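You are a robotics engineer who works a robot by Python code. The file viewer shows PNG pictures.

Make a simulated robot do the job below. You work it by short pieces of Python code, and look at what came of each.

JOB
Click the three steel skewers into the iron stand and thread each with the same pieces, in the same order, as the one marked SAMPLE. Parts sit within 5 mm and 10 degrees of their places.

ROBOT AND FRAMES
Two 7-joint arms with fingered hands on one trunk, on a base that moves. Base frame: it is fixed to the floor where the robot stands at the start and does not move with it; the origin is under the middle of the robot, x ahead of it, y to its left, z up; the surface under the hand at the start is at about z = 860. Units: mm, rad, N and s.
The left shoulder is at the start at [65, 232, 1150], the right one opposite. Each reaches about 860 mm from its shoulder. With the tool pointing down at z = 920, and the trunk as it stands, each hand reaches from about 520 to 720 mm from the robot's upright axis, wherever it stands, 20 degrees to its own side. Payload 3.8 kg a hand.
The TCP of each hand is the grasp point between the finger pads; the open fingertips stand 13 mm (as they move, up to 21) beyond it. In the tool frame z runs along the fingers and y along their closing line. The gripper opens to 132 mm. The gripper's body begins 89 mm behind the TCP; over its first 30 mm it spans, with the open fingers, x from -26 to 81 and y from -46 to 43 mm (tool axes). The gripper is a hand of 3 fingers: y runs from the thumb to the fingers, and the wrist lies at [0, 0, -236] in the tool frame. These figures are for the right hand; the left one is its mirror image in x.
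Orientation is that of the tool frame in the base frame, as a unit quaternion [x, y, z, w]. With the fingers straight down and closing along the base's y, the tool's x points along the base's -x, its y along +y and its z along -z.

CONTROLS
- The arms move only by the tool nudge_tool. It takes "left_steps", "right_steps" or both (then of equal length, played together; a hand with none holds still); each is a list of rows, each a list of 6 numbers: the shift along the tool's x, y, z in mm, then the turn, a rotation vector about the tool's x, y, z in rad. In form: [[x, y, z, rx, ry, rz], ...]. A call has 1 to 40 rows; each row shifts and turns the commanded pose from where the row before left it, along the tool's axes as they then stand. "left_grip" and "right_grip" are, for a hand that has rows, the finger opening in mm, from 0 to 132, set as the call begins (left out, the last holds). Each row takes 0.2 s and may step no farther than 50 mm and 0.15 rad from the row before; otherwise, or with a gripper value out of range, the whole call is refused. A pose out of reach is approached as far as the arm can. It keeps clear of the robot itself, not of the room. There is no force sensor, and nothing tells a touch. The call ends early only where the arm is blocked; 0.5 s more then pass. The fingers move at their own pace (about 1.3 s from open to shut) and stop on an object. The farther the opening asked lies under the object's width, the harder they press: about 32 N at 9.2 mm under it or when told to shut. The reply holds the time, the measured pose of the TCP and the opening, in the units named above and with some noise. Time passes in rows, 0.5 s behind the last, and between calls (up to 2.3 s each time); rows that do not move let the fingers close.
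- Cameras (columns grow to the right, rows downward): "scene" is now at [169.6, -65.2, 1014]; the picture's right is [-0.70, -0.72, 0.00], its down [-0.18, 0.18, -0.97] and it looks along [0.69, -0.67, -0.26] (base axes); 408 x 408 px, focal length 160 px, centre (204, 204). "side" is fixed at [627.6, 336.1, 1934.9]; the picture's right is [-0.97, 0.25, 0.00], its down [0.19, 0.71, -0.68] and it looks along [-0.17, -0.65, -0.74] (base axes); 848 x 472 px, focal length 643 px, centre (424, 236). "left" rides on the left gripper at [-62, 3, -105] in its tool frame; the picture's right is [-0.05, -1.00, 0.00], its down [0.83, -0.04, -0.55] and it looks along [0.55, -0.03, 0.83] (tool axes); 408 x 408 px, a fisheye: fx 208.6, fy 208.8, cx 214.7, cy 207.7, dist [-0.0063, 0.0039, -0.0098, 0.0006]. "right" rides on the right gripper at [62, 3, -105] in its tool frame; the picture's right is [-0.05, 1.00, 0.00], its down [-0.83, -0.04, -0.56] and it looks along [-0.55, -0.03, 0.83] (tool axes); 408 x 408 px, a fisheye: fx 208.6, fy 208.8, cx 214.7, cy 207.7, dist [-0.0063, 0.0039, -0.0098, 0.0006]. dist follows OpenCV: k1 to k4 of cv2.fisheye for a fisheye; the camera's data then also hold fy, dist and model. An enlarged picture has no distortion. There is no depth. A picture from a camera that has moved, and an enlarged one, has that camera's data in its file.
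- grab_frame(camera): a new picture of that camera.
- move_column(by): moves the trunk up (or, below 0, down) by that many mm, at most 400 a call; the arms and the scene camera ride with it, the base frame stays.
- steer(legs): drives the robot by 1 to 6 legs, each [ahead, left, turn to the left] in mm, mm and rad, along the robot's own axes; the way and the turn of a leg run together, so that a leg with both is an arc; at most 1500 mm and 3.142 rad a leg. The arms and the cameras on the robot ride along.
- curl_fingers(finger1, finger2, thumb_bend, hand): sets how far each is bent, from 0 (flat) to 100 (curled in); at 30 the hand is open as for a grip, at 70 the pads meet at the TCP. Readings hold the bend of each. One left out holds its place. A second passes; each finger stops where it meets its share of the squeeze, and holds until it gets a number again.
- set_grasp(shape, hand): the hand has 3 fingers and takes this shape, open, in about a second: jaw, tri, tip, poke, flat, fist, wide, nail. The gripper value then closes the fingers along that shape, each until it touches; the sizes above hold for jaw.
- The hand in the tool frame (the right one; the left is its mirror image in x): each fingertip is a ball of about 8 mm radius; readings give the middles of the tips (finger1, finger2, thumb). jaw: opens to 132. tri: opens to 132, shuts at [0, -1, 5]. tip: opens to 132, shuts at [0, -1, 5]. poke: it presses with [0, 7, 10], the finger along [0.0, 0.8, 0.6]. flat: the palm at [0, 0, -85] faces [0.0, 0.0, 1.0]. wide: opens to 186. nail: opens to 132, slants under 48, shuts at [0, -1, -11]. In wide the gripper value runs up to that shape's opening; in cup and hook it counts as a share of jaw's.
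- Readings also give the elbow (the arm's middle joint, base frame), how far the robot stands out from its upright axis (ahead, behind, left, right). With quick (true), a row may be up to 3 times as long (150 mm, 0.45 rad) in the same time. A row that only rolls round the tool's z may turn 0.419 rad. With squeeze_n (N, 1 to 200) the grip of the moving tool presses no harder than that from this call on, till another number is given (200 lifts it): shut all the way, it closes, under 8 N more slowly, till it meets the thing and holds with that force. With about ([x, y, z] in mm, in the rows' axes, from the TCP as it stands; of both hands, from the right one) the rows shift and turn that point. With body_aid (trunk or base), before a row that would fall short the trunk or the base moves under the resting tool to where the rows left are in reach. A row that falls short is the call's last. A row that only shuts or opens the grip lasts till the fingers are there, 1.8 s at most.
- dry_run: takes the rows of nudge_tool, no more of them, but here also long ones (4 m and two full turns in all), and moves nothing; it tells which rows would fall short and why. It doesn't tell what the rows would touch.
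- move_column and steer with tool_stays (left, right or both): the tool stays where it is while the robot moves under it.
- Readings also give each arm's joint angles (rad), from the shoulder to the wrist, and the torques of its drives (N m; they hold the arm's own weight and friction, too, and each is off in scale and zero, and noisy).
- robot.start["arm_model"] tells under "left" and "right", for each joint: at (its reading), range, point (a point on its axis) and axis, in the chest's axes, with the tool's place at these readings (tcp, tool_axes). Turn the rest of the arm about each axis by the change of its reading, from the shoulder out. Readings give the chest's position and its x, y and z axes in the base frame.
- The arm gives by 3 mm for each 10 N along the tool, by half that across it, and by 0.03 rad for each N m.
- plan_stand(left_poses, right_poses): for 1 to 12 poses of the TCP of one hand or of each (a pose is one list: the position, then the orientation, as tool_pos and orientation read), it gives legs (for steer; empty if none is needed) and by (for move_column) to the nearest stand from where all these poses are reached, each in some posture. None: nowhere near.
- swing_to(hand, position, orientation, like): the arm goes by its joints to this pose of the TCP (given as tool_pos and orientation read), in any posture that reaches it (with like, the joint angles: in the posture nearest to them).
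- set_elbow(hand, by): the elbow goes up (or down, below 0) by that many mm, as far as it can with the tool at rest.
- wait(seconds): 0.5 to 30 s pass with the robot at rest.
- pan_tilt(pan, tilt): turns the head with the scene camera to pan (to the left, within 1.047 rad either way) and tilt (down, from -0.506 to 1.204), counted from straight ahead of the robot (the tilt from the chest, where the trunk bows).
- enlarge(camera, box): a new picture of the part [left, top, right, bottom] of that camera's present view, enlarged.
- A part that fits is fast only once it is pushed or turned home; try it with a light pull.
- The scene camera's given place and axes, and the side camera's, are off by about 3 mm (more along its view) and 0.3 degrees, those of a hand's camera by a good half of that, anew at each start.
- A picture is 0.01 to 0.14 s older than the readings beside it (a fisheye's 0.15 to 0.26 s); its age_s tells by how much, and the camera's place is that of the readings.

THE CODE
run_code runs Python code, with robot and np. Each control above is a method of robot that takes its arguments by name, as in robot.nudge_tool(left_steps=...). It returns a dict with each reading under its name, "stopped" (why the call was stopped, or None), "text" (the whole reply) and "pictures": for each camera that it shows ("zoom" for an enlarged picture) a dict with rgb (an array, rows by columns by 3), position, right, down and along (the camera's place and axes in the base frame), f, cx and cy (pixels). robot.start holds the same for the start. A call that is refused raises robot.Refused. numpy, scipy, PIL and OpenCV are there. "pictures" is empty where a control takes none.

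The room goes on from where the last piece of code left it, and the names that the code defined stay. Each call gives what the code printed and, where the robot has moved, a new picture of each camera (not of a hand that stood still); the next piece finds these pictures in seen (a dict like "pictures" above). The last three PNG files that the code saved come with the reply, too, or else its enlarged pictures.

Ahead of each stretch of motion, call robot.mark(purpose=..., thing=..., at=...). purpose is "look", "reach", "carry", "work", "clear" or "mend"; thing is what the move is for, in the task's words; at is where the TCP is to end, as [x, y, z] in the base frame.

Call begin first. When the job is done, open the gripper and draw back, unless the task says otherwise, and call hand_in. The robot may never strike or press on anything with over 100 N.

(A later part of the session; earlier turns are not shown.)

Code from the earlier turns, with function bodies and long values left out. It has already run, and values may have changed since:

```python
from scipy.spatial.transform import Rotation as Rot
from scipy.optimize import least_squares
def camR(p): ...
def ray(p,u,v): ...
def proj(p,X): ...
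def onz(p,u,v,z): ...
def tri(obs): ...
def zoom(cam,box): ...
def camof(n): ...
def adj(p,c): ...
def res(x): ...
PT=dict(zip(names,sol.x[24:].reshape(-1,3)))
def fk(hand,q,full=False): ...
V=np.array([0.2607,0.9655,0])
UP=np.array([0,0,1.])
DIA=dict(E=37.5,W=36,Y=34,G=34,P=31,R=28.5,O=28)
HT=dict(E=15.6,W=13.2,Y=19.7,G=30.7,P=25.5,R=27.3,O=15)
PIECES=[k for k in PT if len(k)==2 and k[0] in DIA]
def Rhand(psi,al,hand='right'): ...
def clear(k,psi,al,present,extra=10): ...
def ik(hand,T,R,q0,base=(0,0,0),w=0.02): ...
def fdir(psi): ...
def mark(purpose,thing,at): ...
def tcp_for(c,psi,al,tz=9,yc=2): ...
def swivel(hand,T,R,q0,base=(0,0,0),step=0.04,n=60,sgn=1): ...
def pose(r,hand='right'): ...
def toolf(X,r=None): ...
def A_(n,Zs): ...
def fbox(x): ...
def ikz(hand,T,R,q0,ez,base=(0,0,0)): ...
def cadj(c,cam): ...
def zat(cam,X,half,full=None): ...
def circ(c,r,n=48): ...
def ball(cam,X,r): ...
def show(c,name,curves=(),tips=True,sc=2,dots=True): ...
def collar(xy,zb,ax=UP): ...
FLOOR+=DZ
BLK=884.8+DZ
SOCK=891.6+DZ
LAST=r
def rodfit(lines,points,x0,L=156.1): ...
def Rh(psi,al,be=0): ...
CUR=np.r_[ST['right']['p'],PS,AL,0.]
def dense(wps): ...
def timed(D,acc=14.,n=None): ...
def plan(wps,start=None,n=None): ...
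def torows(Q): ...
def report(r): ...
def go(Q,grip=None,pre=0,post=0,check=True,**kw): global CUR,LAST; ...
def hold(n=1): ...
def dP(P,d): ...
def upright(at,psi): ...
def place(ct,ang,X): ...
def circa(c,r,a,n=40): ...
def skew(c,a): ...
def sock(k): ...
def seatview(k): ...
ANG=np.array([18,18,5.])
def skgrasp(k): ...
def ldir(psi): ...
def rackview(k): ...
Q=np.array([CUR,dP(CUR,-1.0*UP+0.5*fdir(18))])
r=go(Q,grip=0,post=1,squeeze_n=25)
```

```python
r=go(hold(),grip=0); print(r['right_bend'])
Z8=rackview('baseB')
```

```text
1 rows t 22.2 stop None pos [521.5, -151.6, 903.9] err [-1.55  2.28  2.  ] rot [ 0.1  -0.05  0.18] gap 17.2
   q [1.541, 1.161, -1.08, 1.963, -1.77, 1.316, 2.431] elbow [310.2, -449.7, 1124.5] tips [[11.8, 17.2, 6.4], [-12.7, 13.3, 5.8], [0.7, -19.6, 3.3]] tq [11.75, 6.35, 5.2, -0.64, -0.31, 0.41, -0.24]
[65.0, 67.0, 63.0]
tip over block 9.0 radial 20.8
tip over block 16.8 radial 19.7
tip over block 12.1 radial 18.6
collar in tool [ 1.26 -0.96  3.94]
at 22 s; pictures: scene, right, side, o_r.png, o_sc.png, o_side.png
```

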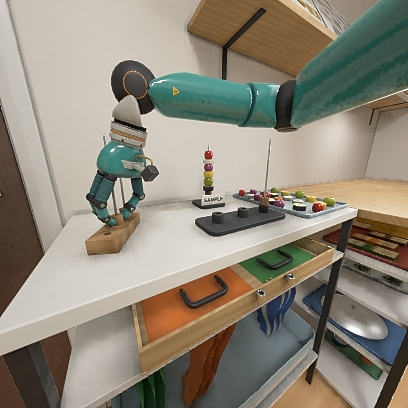

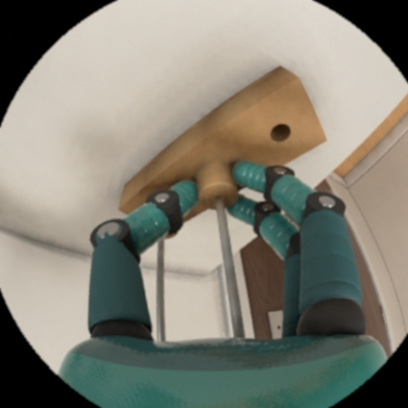

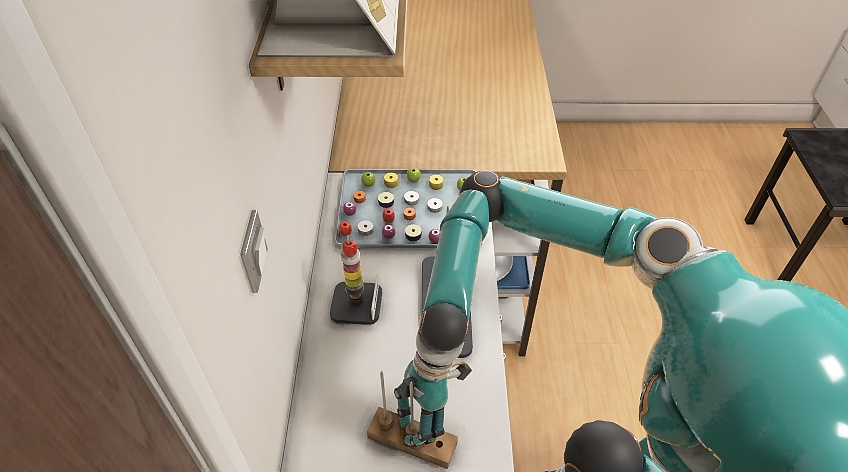

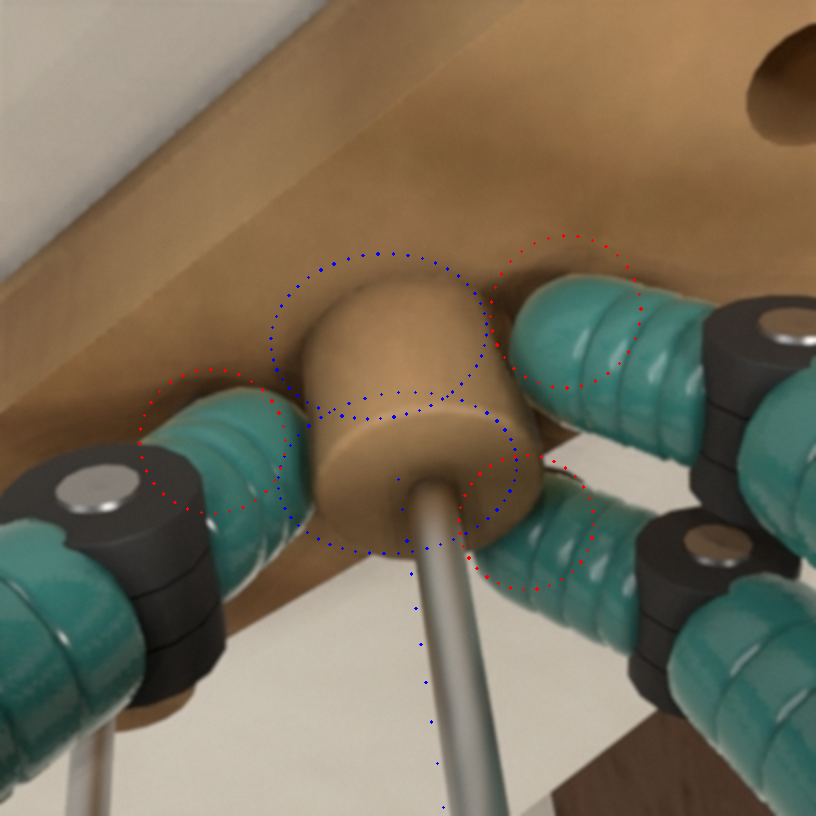

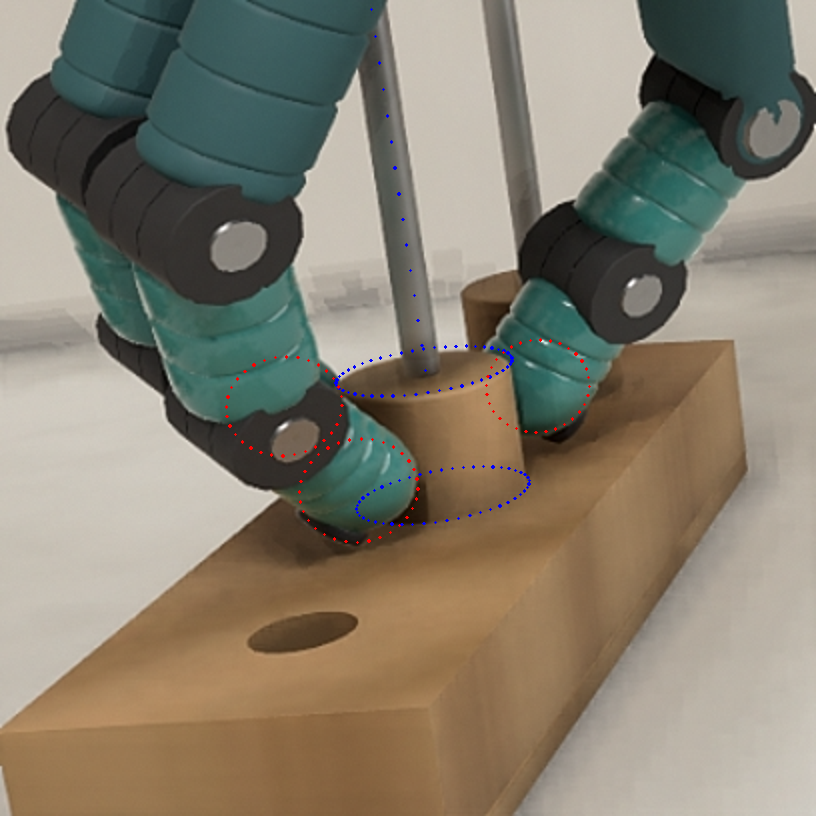

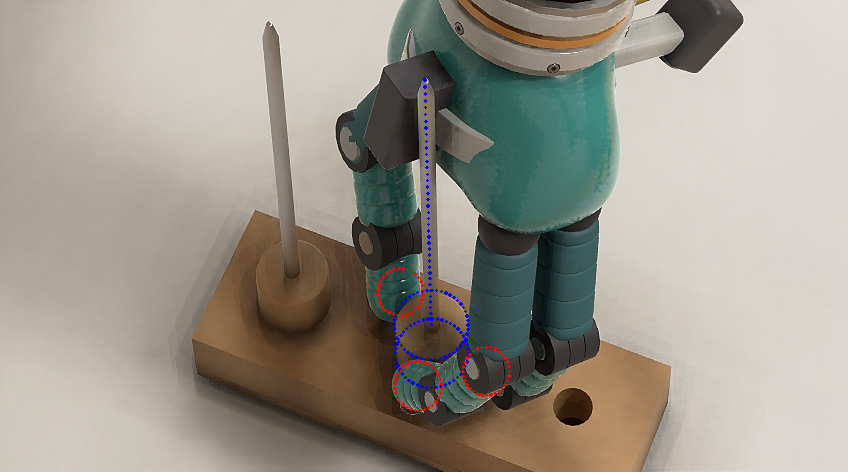

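```python
def cpose(): return CUR[:3],Rh(*CUR[3:])
p,R=cpose(); ct=(np.array([*PT['baseB'][:2],BLK+20.5])-p)@R; at=UP@R; print(ct,at)
ang=np.array([8,17.5,5.])
Ph=place(ct-38.5*at,ang,PT['S2']+7*UP)
Q=plan([(dP(CUR,24*UP),0,14),(dP(CUR,46*UP),(22,35),22),(dP(Ph,16*UP),(40,12),45),(Ph,0,14)]); print(Q.round(0))
mark('carry','second steel skewer',Ph[:3])
r=go(Q,post=1)
def hoverview(k):
    p,R=cpose(); c=p+R@ct; a=R@at
    Zs={'r':zat('right',c-25*a,50),'sc':zat('scene',c-10*a,24),'side':zat('side',c+52*a,44)}
    for n in Zs: show(Zs[n],'o_'+n,skew(c,a)+sock(k),sc=2 if n!='side' else 1,tips=False)
    return Zs
Z9=hoverview('S2')
```

```text
[-0.87  2.51 -5.08] [-0.31  0.09 -0.95]
[[ 523. -154.  902.   18.   18.    5.]
 [ 523. -154.  910.   18.   18.    5.]
 [ 523. -154.  924.   18.   18.    5.]
 [ 521. -159.  940.   18.   18.    5.]
 [ 508. -184.  948.   17.   18.    5.]
 [ 489. -221.  948.   15.   18.    5.]
 [ 469. -259.  949.   14.   18.    5.]
 [ 449. -297.  949.   13.   18.    5.]
 [ 430. -336.  949.   11.   18.    5.]
 [ 410. -373.  949.   10.   18.    5.]
 [ 395. -403.  948.    9.   18.    5.]
 [ 386. -420.  941.    8.   18.    5.]
 [ 386. -421.  934.    8.   18.    5.]]
13 rows t 25.1 stop None pos [385.2, -420.2, 934.2] err [-0.5   0.54  0.57] rot [ 0.05 -0.05 -0.02] gap 15.9
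   q [1.255, 2.164, -1.15, 2.213, -1.279, 0.862, 1.841] elbow [51.8, -529.2, 1263.8] tips [[12.1, 14.0, 5.4], [-12.3, 9.2, 3.8], [0.1, -17.4, 3.0]] tq [3.56, 7.64, 5.61, -2.06, -0.03, -0.41, -0.2]
at 25 s; pictures: scene, right, side, o_r.png, o_sc.png, o_side.png
```

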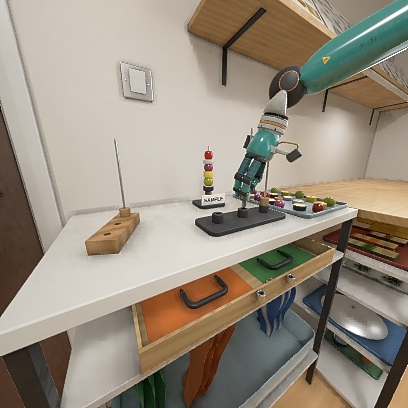

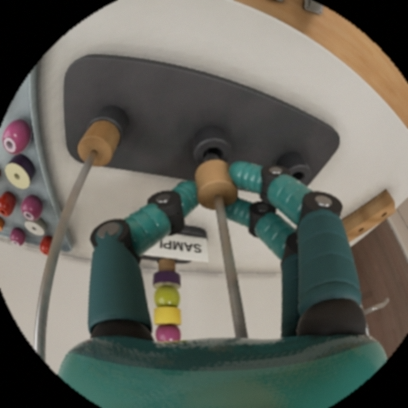

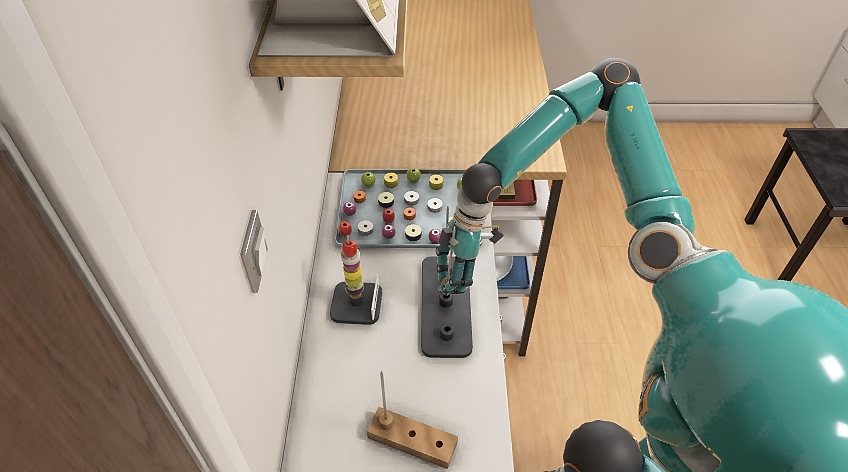

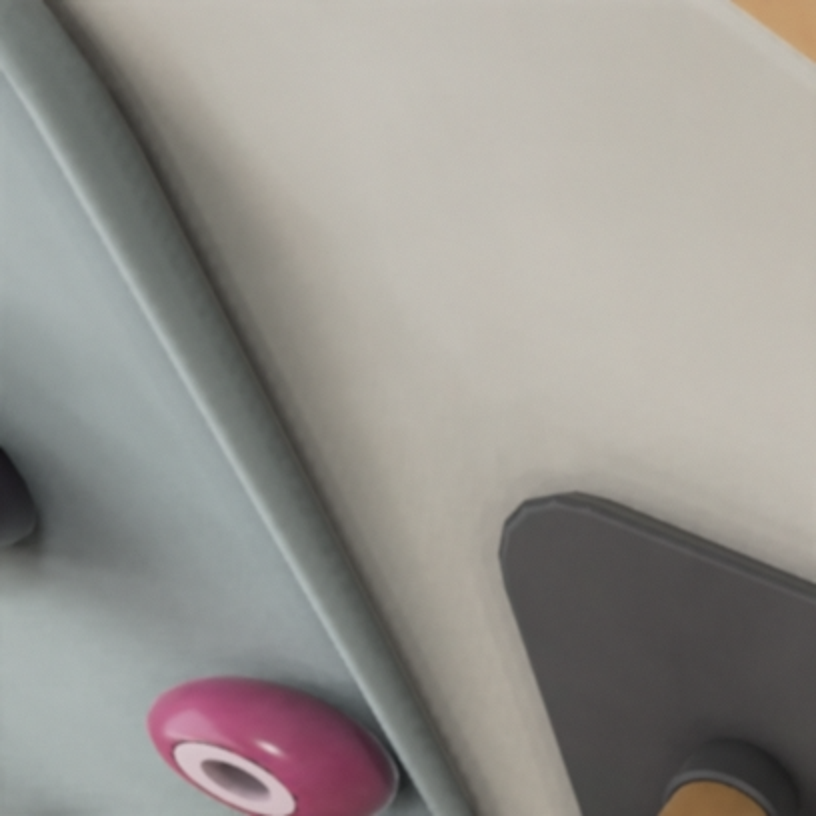

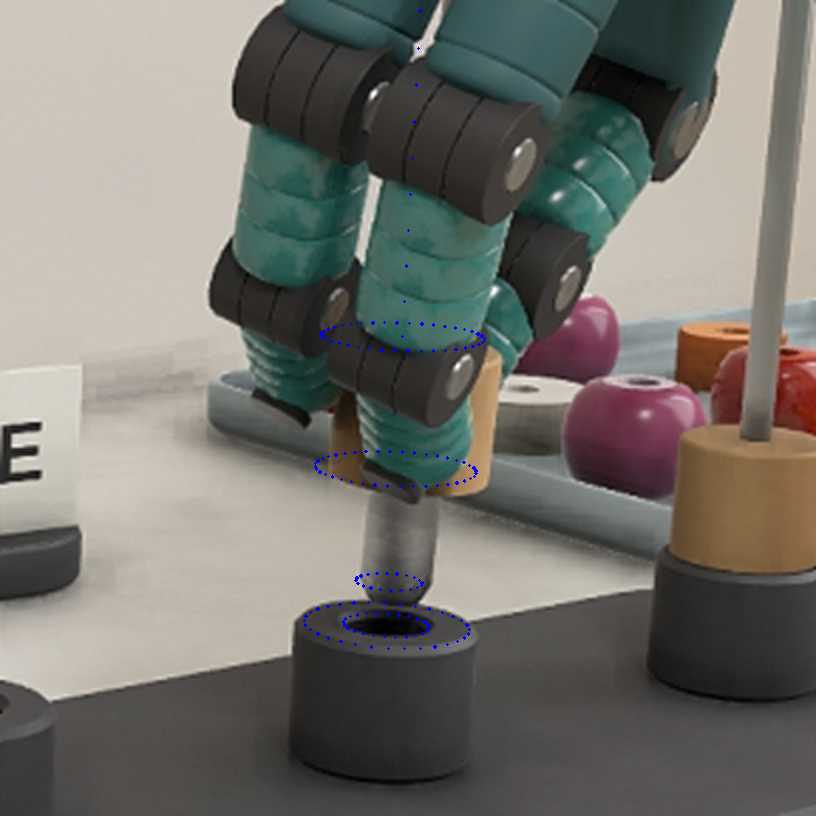

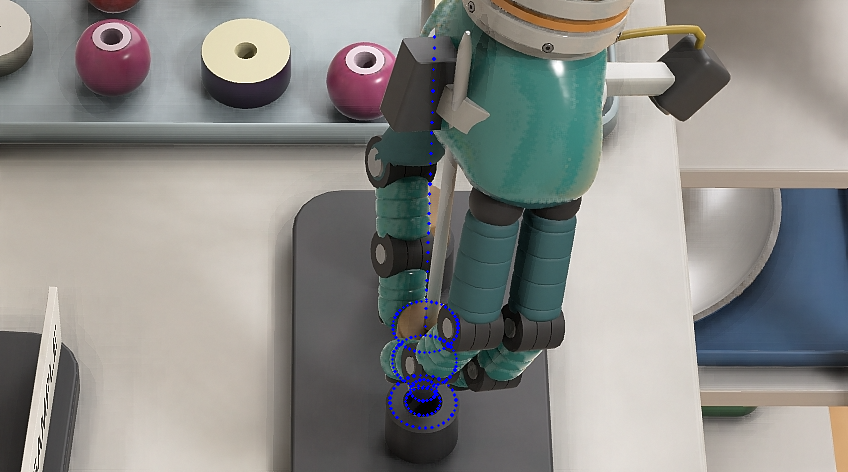

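```python
print(list(LAST['pictures']))
def zat(cam,X,half):
    c=robot.grab_frame(camera=cam)['pictures'][cam] if cam not in LAST['pictures'] else LAST['pictures'][cam]
    u,v=proj(c,X); H,W=c['rgb'].shape[:2]; hx=half*W/H
    u=min(max(u,hx),W-hx); v=min(max(v,half),H-half)
    return cadj(zoom(cam,[u-hx,v-half,u+hx,v+half]),cam)
p,R=cpose(); c=p+R@ct; a=R@at
Z9['r']=zat('right',c-18*a,56); show(Z9['r'],'o_r',skew(c,a)+sock('S2'),tips=False)
print((Z9['r']['position']-p)@R)
```

```text
[]
[  60.69    3.55 -105.4 ]
at 25 s; pictures: o_r.png
```

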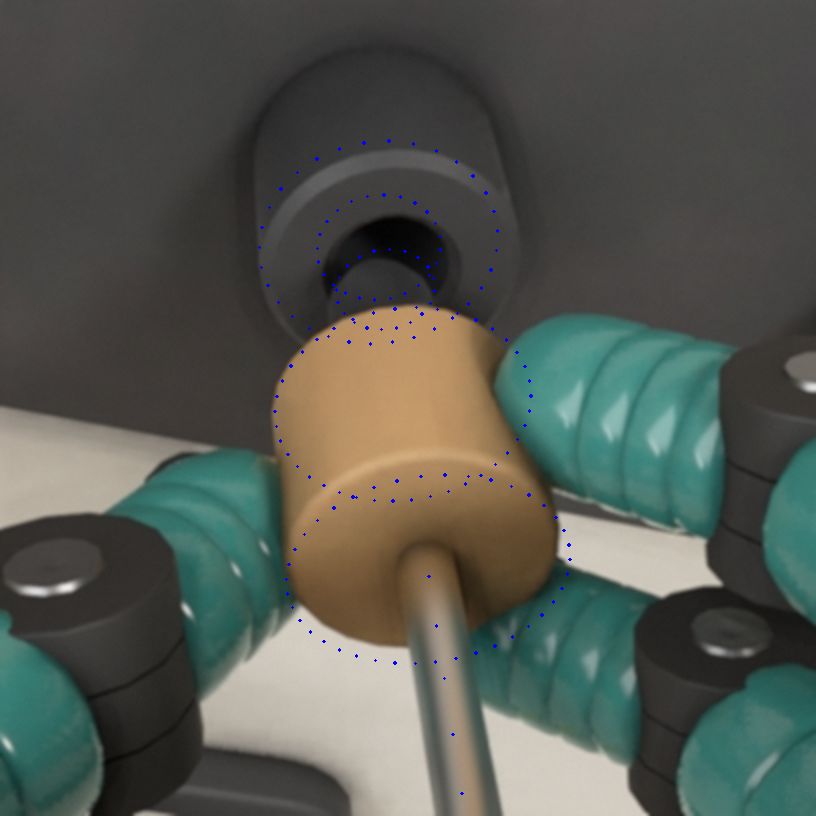

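```python
def anchor(cam,X,u,v):
    o,d=ray(cam,u,v); w=X-o; q=dict(cam); q['position']=o+(w-d*(w@d)); return q
S=PT['S2']
cr=anchor(Z9['r'],S,392/2,267/2); cs=anchor(Z9['sc'],S,387/2,627/2); cd=anchor(Z9['side'],S,422,402)
c,a,e=rodfit([(cr,468/2,810/2),(cr,380/2,305/2),(cs,402/2,505/2),(cd,436,280),(cd,424,388)],[(cr,428/2,558/2,0),(cs,397/2,598/2,-38.5),(cd,467,33,156.1)],c)
print(c,a,'tilt',np.degrees(np.arccos(a[2])),e); print('stub-socket',c-38.5*a-S)
print((c-p)@R,a@R,upright(a@R,8))
```

```text
[ 382.06 -420.31  936.54] [-0.05  0.    1.  ] tilt 2.9845706778830996 [-0.15 -0.44  0.63 -0.02 -0.57 -0.12 -0.08 -0.15  0.17  0.05  0.17  0.07 -0.01 -0.01]
stub-socket [-0.32 -1.5   4.65]
[ 2.53  1.18 -3.75] [-0.25  0.1  -0.96] [ 8.   14.54  5.46]
at 25 s; pictures: none, as the robot has not moved
```

```python
ct=(c-p)@R; at=a@R; ang=upright(at,8)
P1=place(ct-38.5*at,ang,S+2*UP); P2=dP(P1,-10*UP)
mark('work','second steel skewer into the iron stand',P2[:3]-10*UP)
r=go(plan([(P1,0,7),(P2,0,5)]))
Z9=hoverview('S2')
```

```text
5 rows t 26.4 stop None pos [387.6, -419.1, 922.7] err [-0.27  0.16  1.86] rot [-0.01  0.21 -0.  ] gap 15.9
   q [1.237, 2.103, -1.134, 2.173, -1.283, 0.916, 1.85] elbow [66.9, -538.5, 1254.1] tips [[12.1, 14.0, 5.4], [-12.3, 9.2, 3.8], [0.1, -17.4, 3.0]] tq [4.8, 8.59, 6.11, -1.47, 0.0, -0.36, -0.11]
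at 26 s; pictures: scene, right, side, o_r.png, o_sc.png, o_side.png
```

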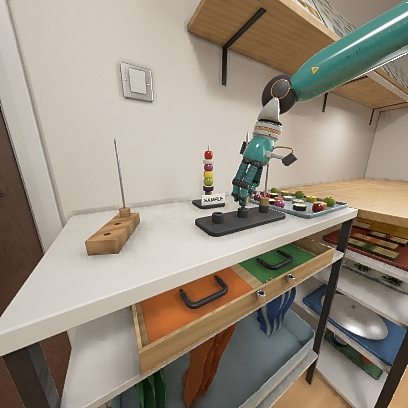

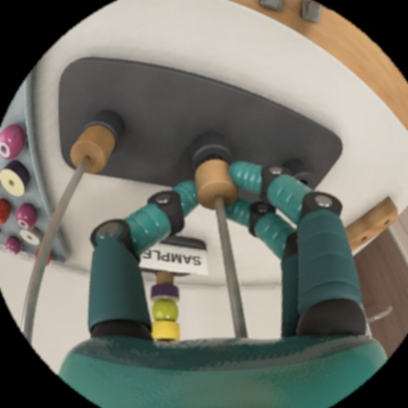

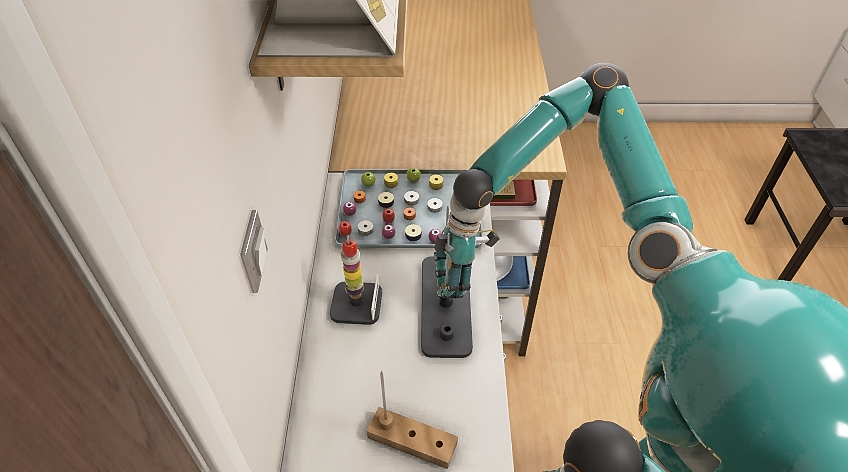

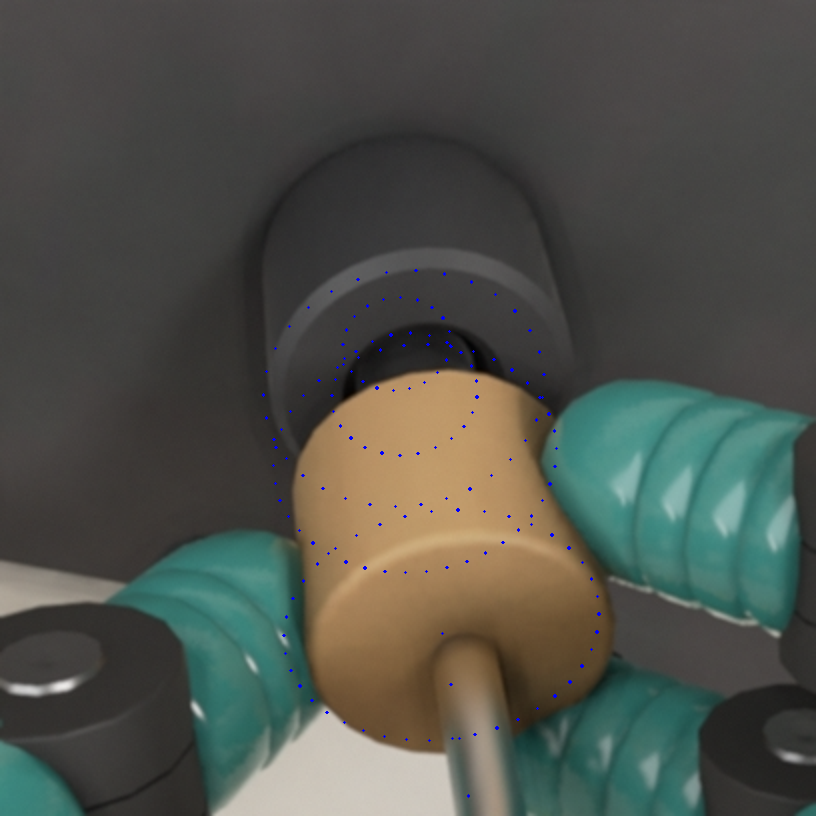

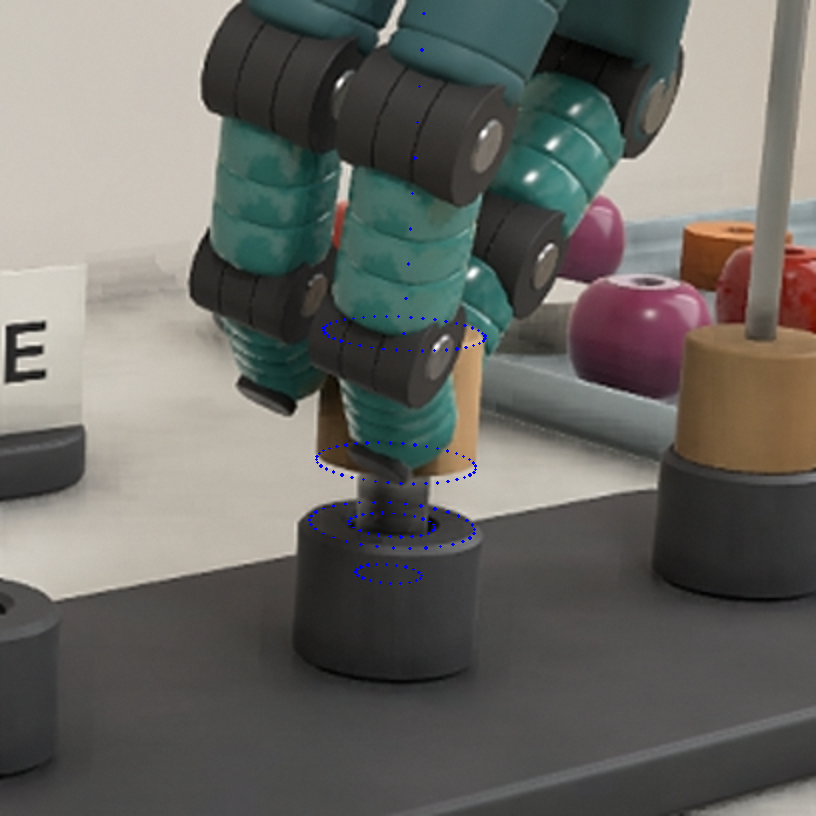

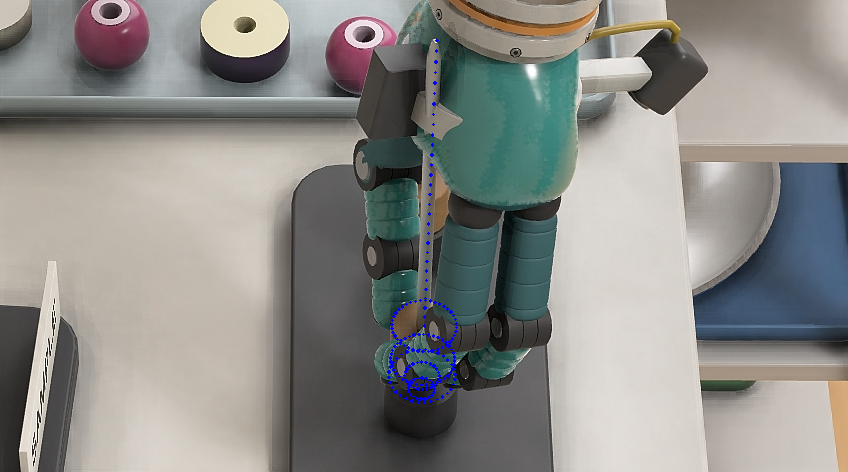

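```python
def presspull(k,name,depth=15.3):
    P2=dP(CUR,-depth*UP)
    mark('work',name+' into the iron stand',P2[:3])
    r1=go(plan([(P2,0,4)]),post=1)
    za=zat('scene',PT[k]+5*UP,20); show(za,'o_pressed',skew(PT[k]+20.5*UP,UP)[:2],tips=False)
    P3=dP(CUR,7.8*UP)
    mark('work',name+', light pull',P3[:3])
    r2=go(plan([(P3,0,4)]),post=1)
    zb=zat('scene',PT[k]+5*UP,20); show(zb,'o_pulled',skew(PT[k]+20.5*UP,UP)[:2],tips=False)
    zc=zat('side',PT[k]+75*UP,42); show(zc,'o_side',skew(PT[k]+20.5*UP,UP)[3:],tips=False,sc=1)
presspull('S2','second steel skewer')
```

```text
5 rows t 27.7 stop None pos [387.9, -418.6, 909.6] err [0.03 0.66 4.06] rot [ 0.02 -0.25 -0.03] gap 15.6
   q [1.215, 2.091, -1.148, 2.178, -1.314, 0.878, 1.862] elbow [70.4, -535.6, 1252.1] tips [[12.1, 14.0, 5.4], [-12.2, 7.3, 3.9], [0.1, -17.4, 3.0]] tq [1.99, 6.73, 3.19, -0.52, 0.07, -0.04, -0.13]
4 rows t 29.0 stop None pos [386.8, -419.8, 911.4] err [-1.07 -0.54 -1.94] rot [-0.01  0.09  0.11] gap 14.6
   q [1.216, 2.094, -1.145, 2.178, -1.306, 0.885, 1.859] elbow [70.4, -535.6, 1252.1] tips [[12.1, 14.0, 5.4], [-11.8, 8.6, 5.4], [0.1, -17.4, 3.0]] tq [6.54, 9.79, 8.02, -2.54, 0.01, -0.76, -0.14]
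at 29 s; pictures: scene, right, side, o_pressed.png, o_pulled.png, o_side.png
```

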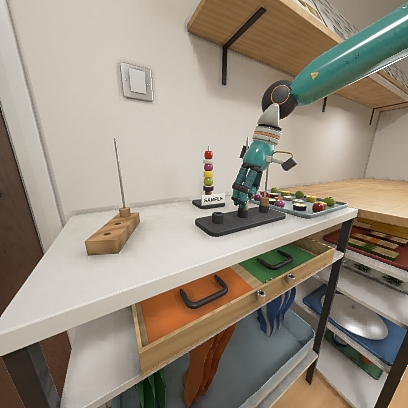

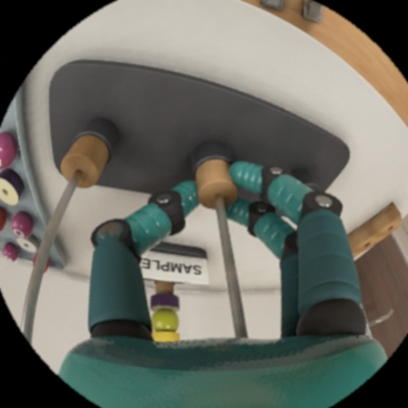

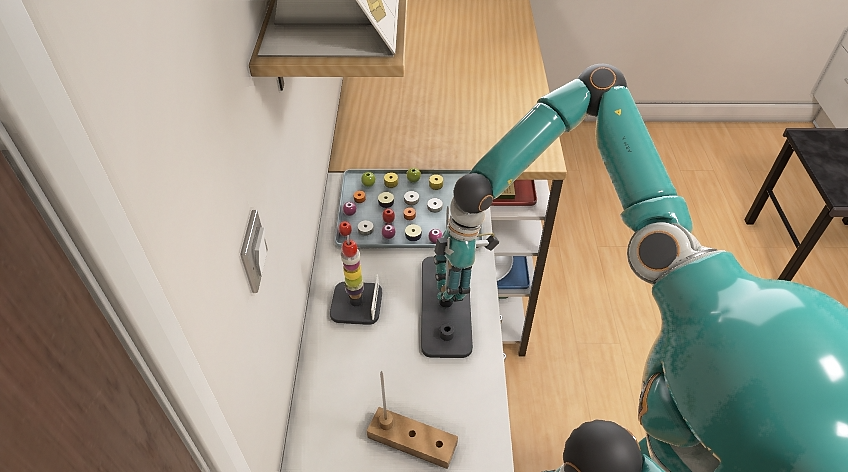

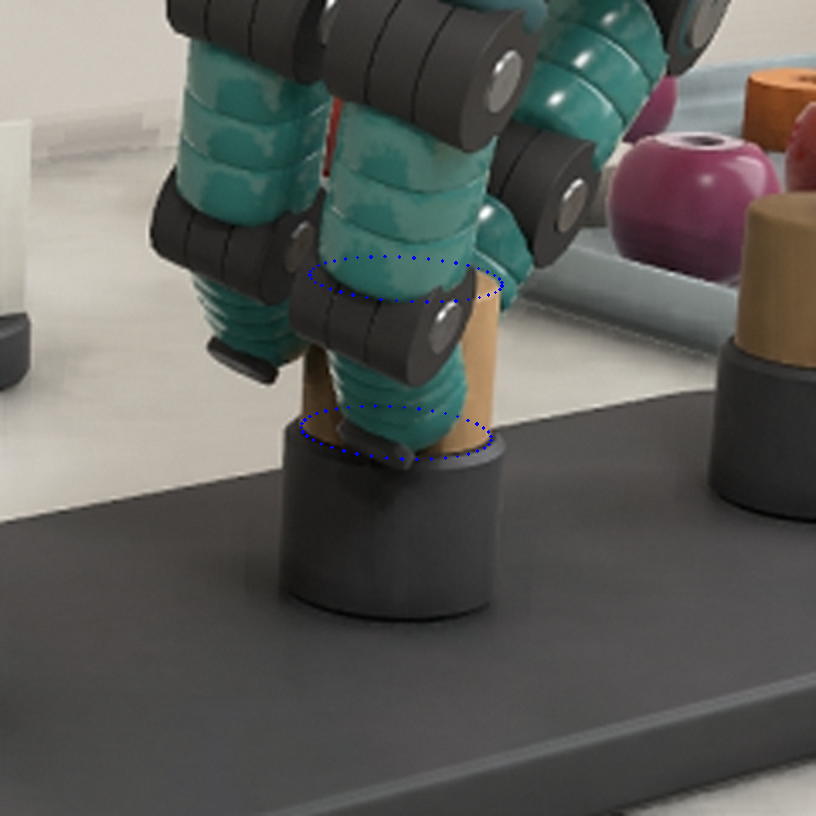

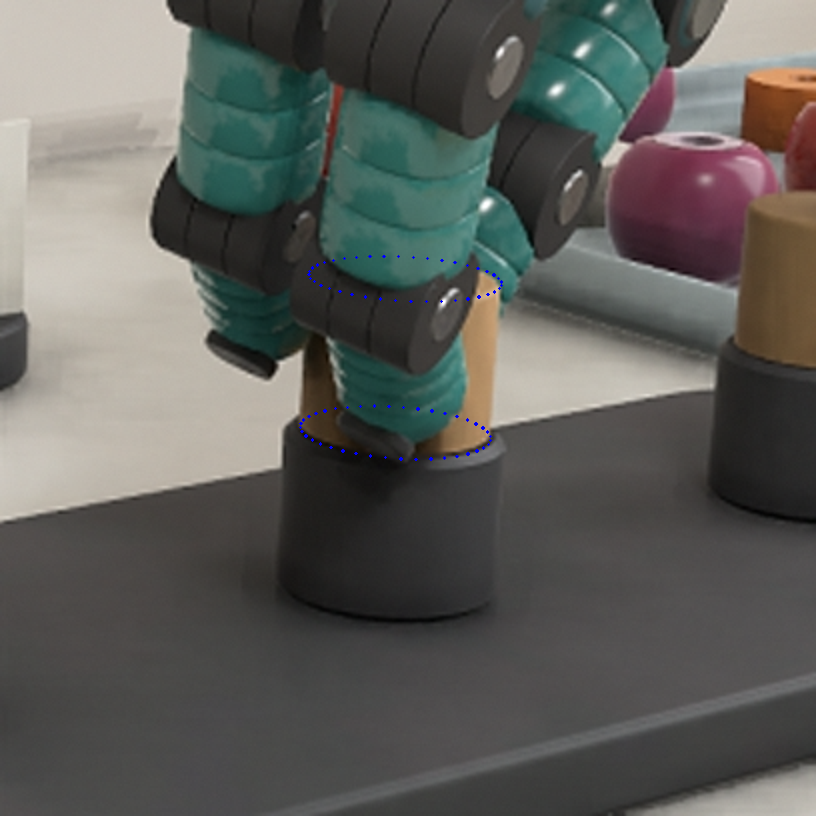

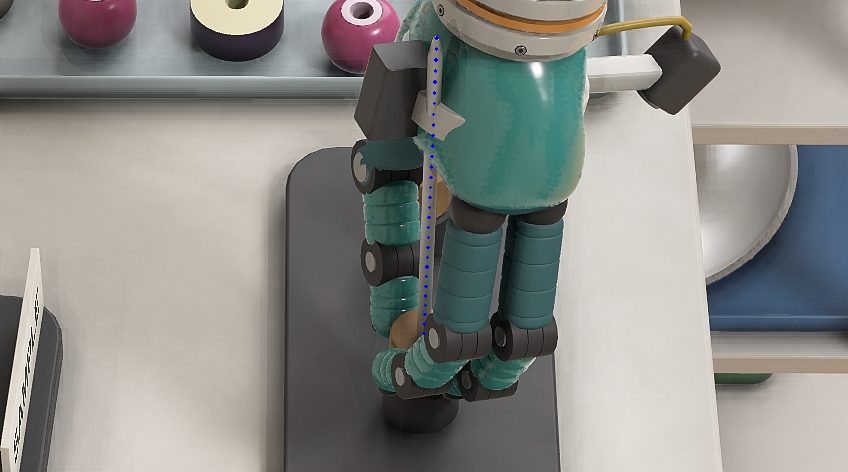

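```python
gC=dP(skgrasp('baseC'),[0.5,0.3,-0.7]); preC=dP(gC,-34*fdir(18)+20*UP)
w0=dP(CUR,7*UP-5*fdir(8))
back=dP(CUR,-52*fdir(8)+24*UP+12*ldir(8))
w2=np.r_[preC[:3]-32*fdir(18)-20*V+10*UP,ANG]
Q=plan([(w0,(4,8),10),(back,(25,45),25),(w2,25,45),(preC,15,25),(gC,0,14)]); print(Q[:7].round(0))
mark('reach','third steel skewer',gC[:3])
r=go(Q,grip=36,pre=2,post=1)
Z8=rackview('baseC')
```

```text
[[ 388. -419.  913.    8.   15.    5.]
 [ 383. -420.  919.    8.   15.    5.]
 [ 366. -418.  926.    8.   15.    5.]
 [ 348. -408.  935.    8.   15.    5.]
 [ 366. -377.  936.   10.   15.    5.]
 [ 393. -345.  935.   12.   16.    5.]
 [ 420. -312.  935.   13.   16.    5.]]
17 rows t 33.4 stop None pos [560.9, -183.9, 903.3] err [-0.64  0.07  1.1 ] rot [-0.2  -0.32  0.11] gap 36.3
   q [1.504, 1.157, -1.033, 1.805, -1.747, 1.314, 2.26] elbow [306.2, -455.2, 1117.8] tips [[12.4, 26.4, 5.3], [-11.9, 26.4, 4.9], [0.3, -25.9, 3.0]] tq [13.58, 5.67, 6.28, 0.51, -0.15, -0.3, -0.13]
tip over block 9.9 radial 27.5
tip over block 17.8 radial 27.3
tip over block 11.5 radial 27.4
collar in tool [0.33 1.53 3.83]
at 33 s; pictures: scene, right, side, o_r.png, o_sc.png, o_side.png
```

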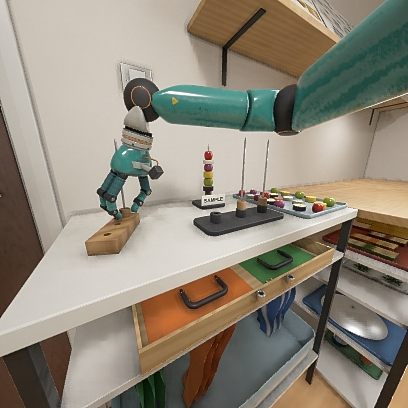

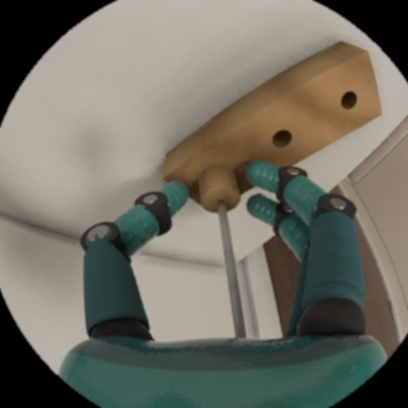

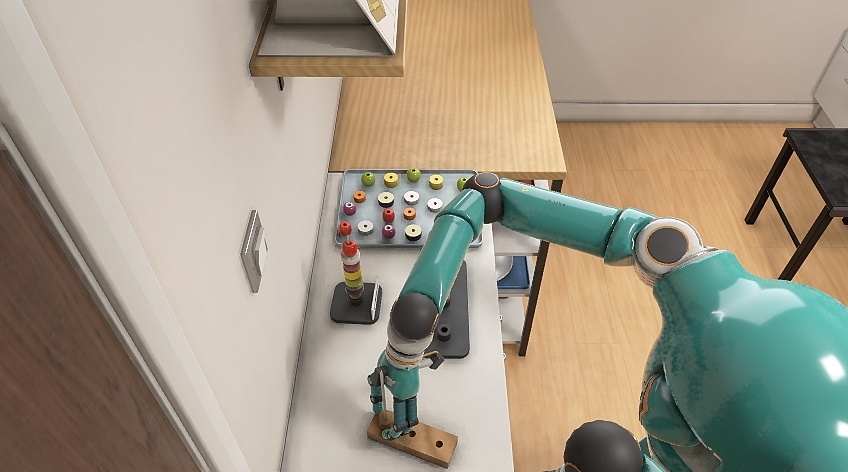

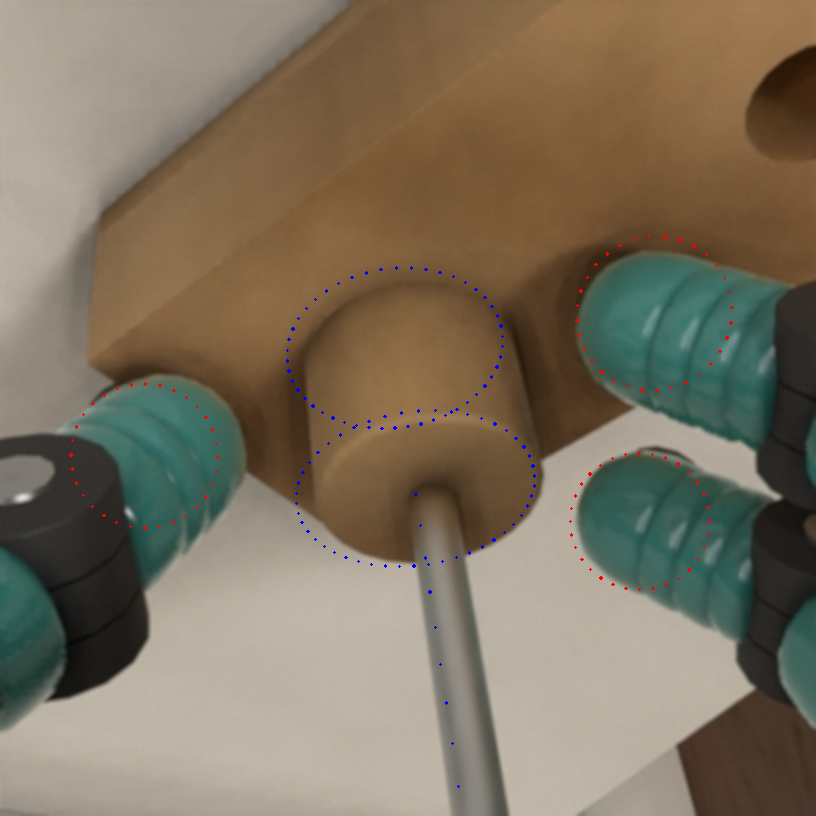

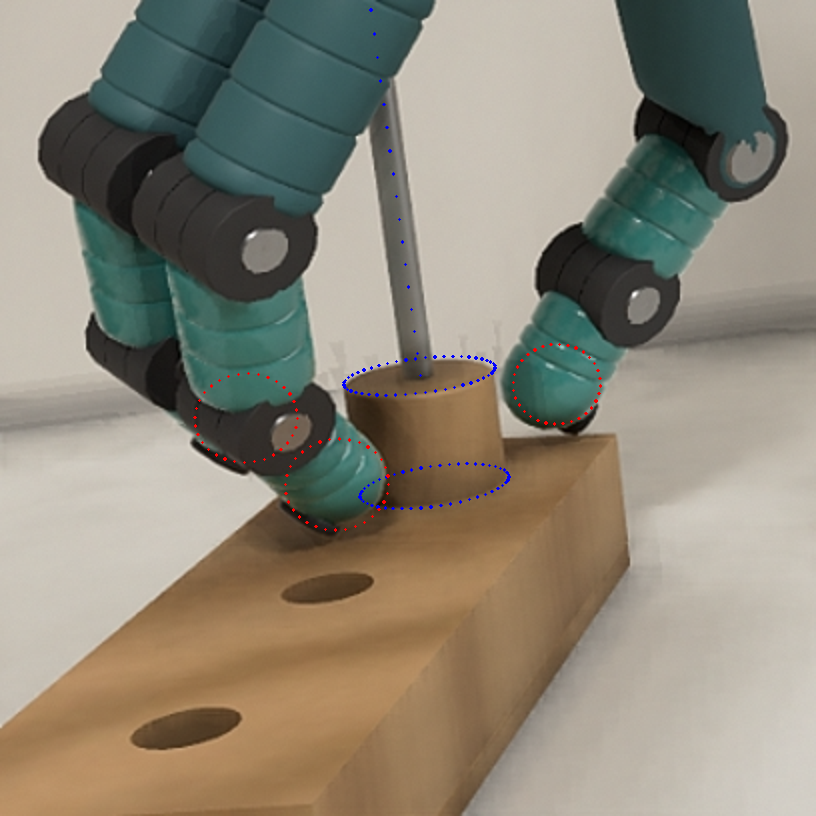

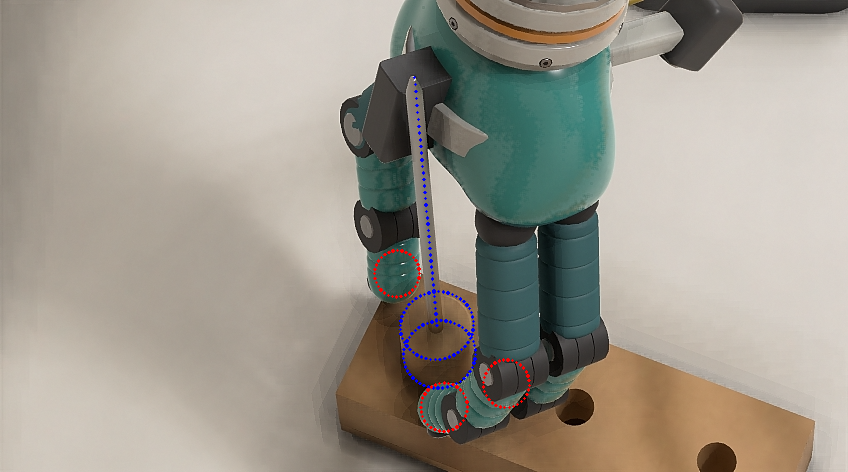

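```python
Za={'sc':cadj(zoom('scene',[185,125,295,240]),'scene'),'sc2':cadj(zoom('scene',[205,175,275,245]),'scene'),'side':cadj(zoom('side',[375,290,516,369]),'side')}
cv=sock('S1')+skew(PT['S2']+20.5*UP,UP)+skew(PT['S3']+20.5*UP,UP)
for n in Za: show(Za[n],'o_'+n,cv,sc=2 if n!='side' else 1,tips=False)
```

```text
at 33 s; pictures: o_sc.png, o_sc2.png, o_side.png
```

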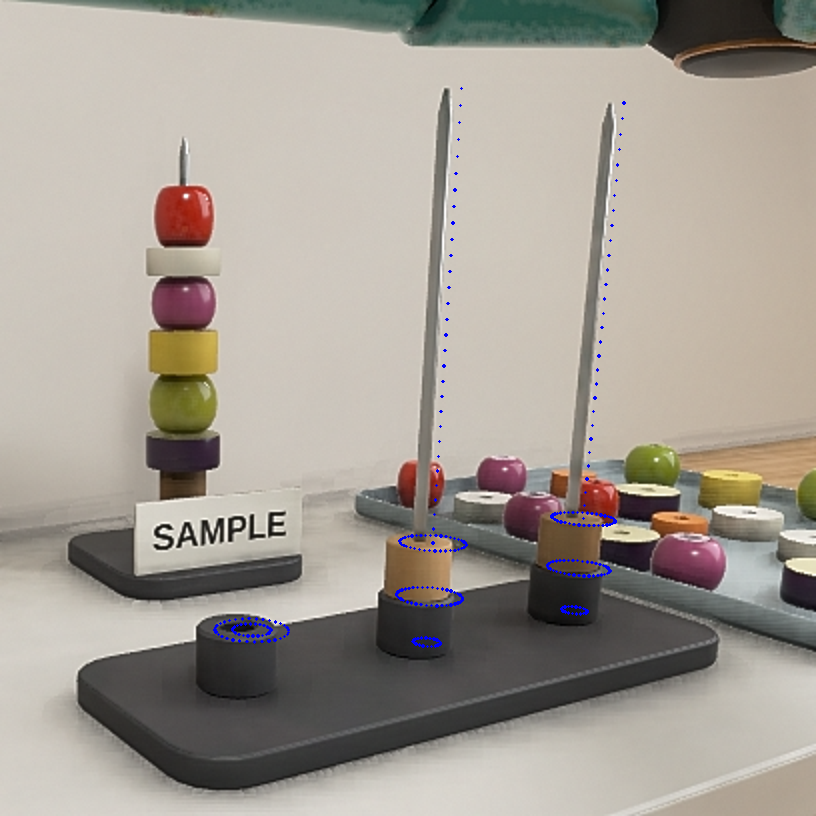

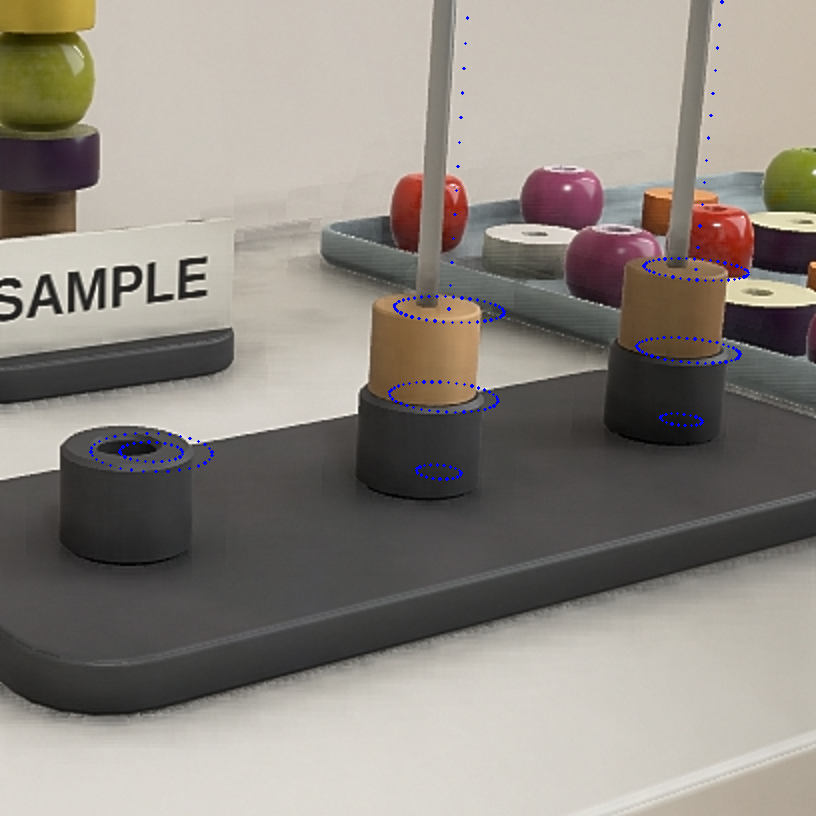

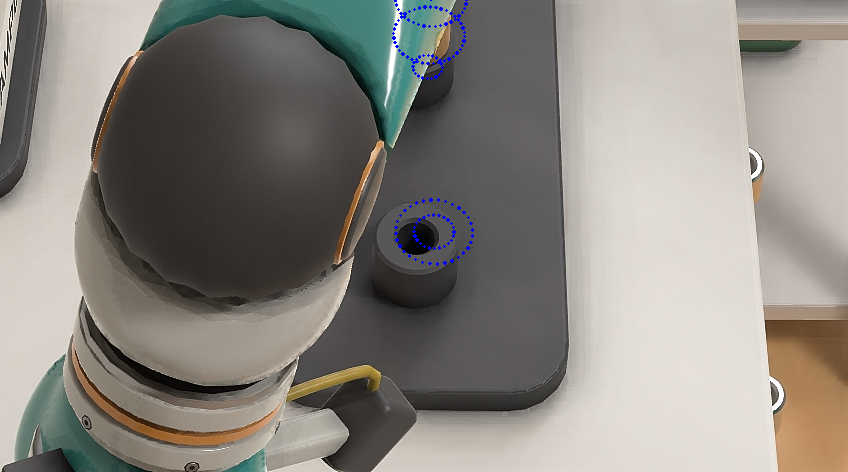

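```python
S0={k:PT[k].copy() for k in('S1','S2','S3')}
def standpts(x):
    Rz=Rot.from_euler('z',x[2]).as_matrix(); return {k:S0['S2']+Rz@(S0[k]-S0['S2'])+[x[0],x[1],0] for k in S0}
def f(x):
    d=standpts(x)
    return np.r_[proj(Za['side'],d['S1'])-[417,236],(proj(Za['sc2'],d['S1'])-[126/2,448/2]),proj(Za['sc2'],d['S2']+20.5*UP)[0]-427/2,proj(Za['sc2'],d['S3']+20.5*UP)[0]-676/2]
so=least_squares(f,[0,0,0]); print(so.x[:2],np.degrees(so.x[2]),so.fun); PT.update(standpts(so.x)); print([PT[k] for k in S0])
def handmodel(gap):
    g=gap/2+8; dk=(g-27); pts=[]
    def cap(a,b,ra,rb,n):
        for t in np.linspace(0,1,n): pts.append(np.r_[np.array(a)*(1-t)+np.array(b)*t,ra*(1-t)+rb*t])
    for x,sg,(yd,zd),zt in((12,1,(41,-9.5),5),(-12,1,(41,-9.5),5),(0,-1,(39,-13),3.5)):
        T=(x,sg*g,zt); Dj=(x,sg*(yd+0.8*dk),zd); Mj=(x,sg*(49.5+0.42*dk),-42.5); B=(x,sg*30,-85)
        cap(T,Dj,8,8.5,5); cap(Dj,Mj,9,9.5,6); cap(Mj,B,10,10,6)
        for dx in(-3,3): pts.append([x+dx,Dj[1],Dj[2],9.3]); pts.append([x+dx,Mj[1],Mj[2],10.5])
    nf=len(pts)
    for z in(-104,-120):
        for y in(-26,-13,0,13,26):
            for x in(-6,6): pts.append([x,y,z,20])
    for z in(-108,-118,-127): pts.append([-40,0,z,8])
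    for z in(-150,-175,-200): pts.append([0,0,z,37])
    pts.append([0,0,-236,46]); pts.append([45,0,-118,10]); pts.append([72,3,-116,20])
    return np.array(pts),nf
def cyldist(W,xy,r,z0,z1):
    dr=np.linalg.norm(W[...,:2]-np.array(xy[:2]),axis=-1)-r; dz=np.maximum(W[...,2]-z1,z0-W[...,2])
    return np.where((dr>0)&(dz>0),np.hypot(dr,dz),np.maximum(dr,dz))
STACK={'S1':[],'S2':[],'S3':[]}; RODS=['S2','S3']; TRAY=list(PIECES)
def obstacles():
    o={}
    for k in RODS:
        o[k+'rod']=(PT[k],2.5,SOCK,SOCK+176.6); o[k+'col']=(PT[k],12,SOCK,SOCK+20.5); z=SOCK+20.5
        for pc in STACK[k]: o[k+pc]=(PT[k],DIA[pc[0]]/2,z,z+HT[pc[0]]); z+=HT[pc[0]]
    for k in S0: o[k+'sock']=(PT[k],14,860,SOCK)
    o['sample']=(PT['stip'],19,860,1072)
    for k in TRAY: o[k]=(PT[k],DIA[k[0]]/2,860,FLOOR+HT[k[0]])
    return o
def clearance(Q,gap,skip=(),held=None,top=4,verbose=True):
    H,nf=handmodel(gap)
    if held is not None: H=np.r_[H,held]
    tt=np.arange(0,len(Q)-1+1e-9,0.125); QQ=np.array([np.interp(tt,np.arange(len(Q)),Q[:,j]) for j in range(6)]).T
    W=np.array([q[:3]+H[:,:3]@Rh(*q[3:]).T for q in QQ]); out=[]
    for k,(xy,r,z0,z1) in obstacles().items():
        if k in skip: continue
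        d=cyldist(W,xy,r,z0,z1)-H[:,3]; i,j=np.unravel_index(d.argmin(),d.shape); out.append((round(float(d[i,j]),1),k,round(float(tt[i]),1),H[j,:3].round().tolist()))
    out.sort()
    if verbose: print('clearance',out[:top])
    return out
PTn={k:PT[k].copy() for k in S0}; PT.update(S0); clearance(Q[2:],36); PT.update(PTn)
```

```text
[5.33 0.67] -0.5019235210926185 [-0.18  0.87  0.99 -1.01 -0.13  0.06]
[array([ 410.91, -341.09,  893.49]), array([ 389.72, -418.18,  893.44]), array([ 368.42, -495.36,  893.5 ])]
clearance [(-7.3, 'S2rod', 2.5, [-3.0, -49.0, -42.0]), (9.2, 'S2col', 0.0, [0.0, -26.0, 4.0]), (11.3, 'S3rod', 0.0, [3.0, -49.0, -42.0]), (22.3, 'S2sock', 0.0, [0.0, -26.0, 4.0])]
at 33 s; pictures: none, as the robot has not moved
```

```python
r=go(hold(),grip=0,squeeze_n=25); print(r['right_bend'])
Z8=rackview('baseC')
```

```text
1 rows t 34.5 stop None pos [562.7, -184.1, 905.2] err [ 1.16 -0.13  3.  ] rot [ 0.23 -0.14  0.19] gap 13.3
   q [1.504, 1.157, -1.03, 1.801, -1.74, 1.312, 2.255] elbow [306.2, -455.2, 1117.8] tips [[12.0, 17.7, 5.5], [-12.0, 14.8, 6.6], [-0.5, -17.7, 4.8]] tq [12.01, 6.19, 5.45, -0.28, -0.03, -0.01, -0.2]
[64.0, 66.0, 66.0]
tip over block 11.2 radial 18.2
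tip over block 17.3 radial 18.9
tip over block 12.5 radial 20.0
collar in tool [2.5  2.07 5.19]
at 35 s; pictures: scene, right, side, o_r.png, o_sc.png, o_side.png
```

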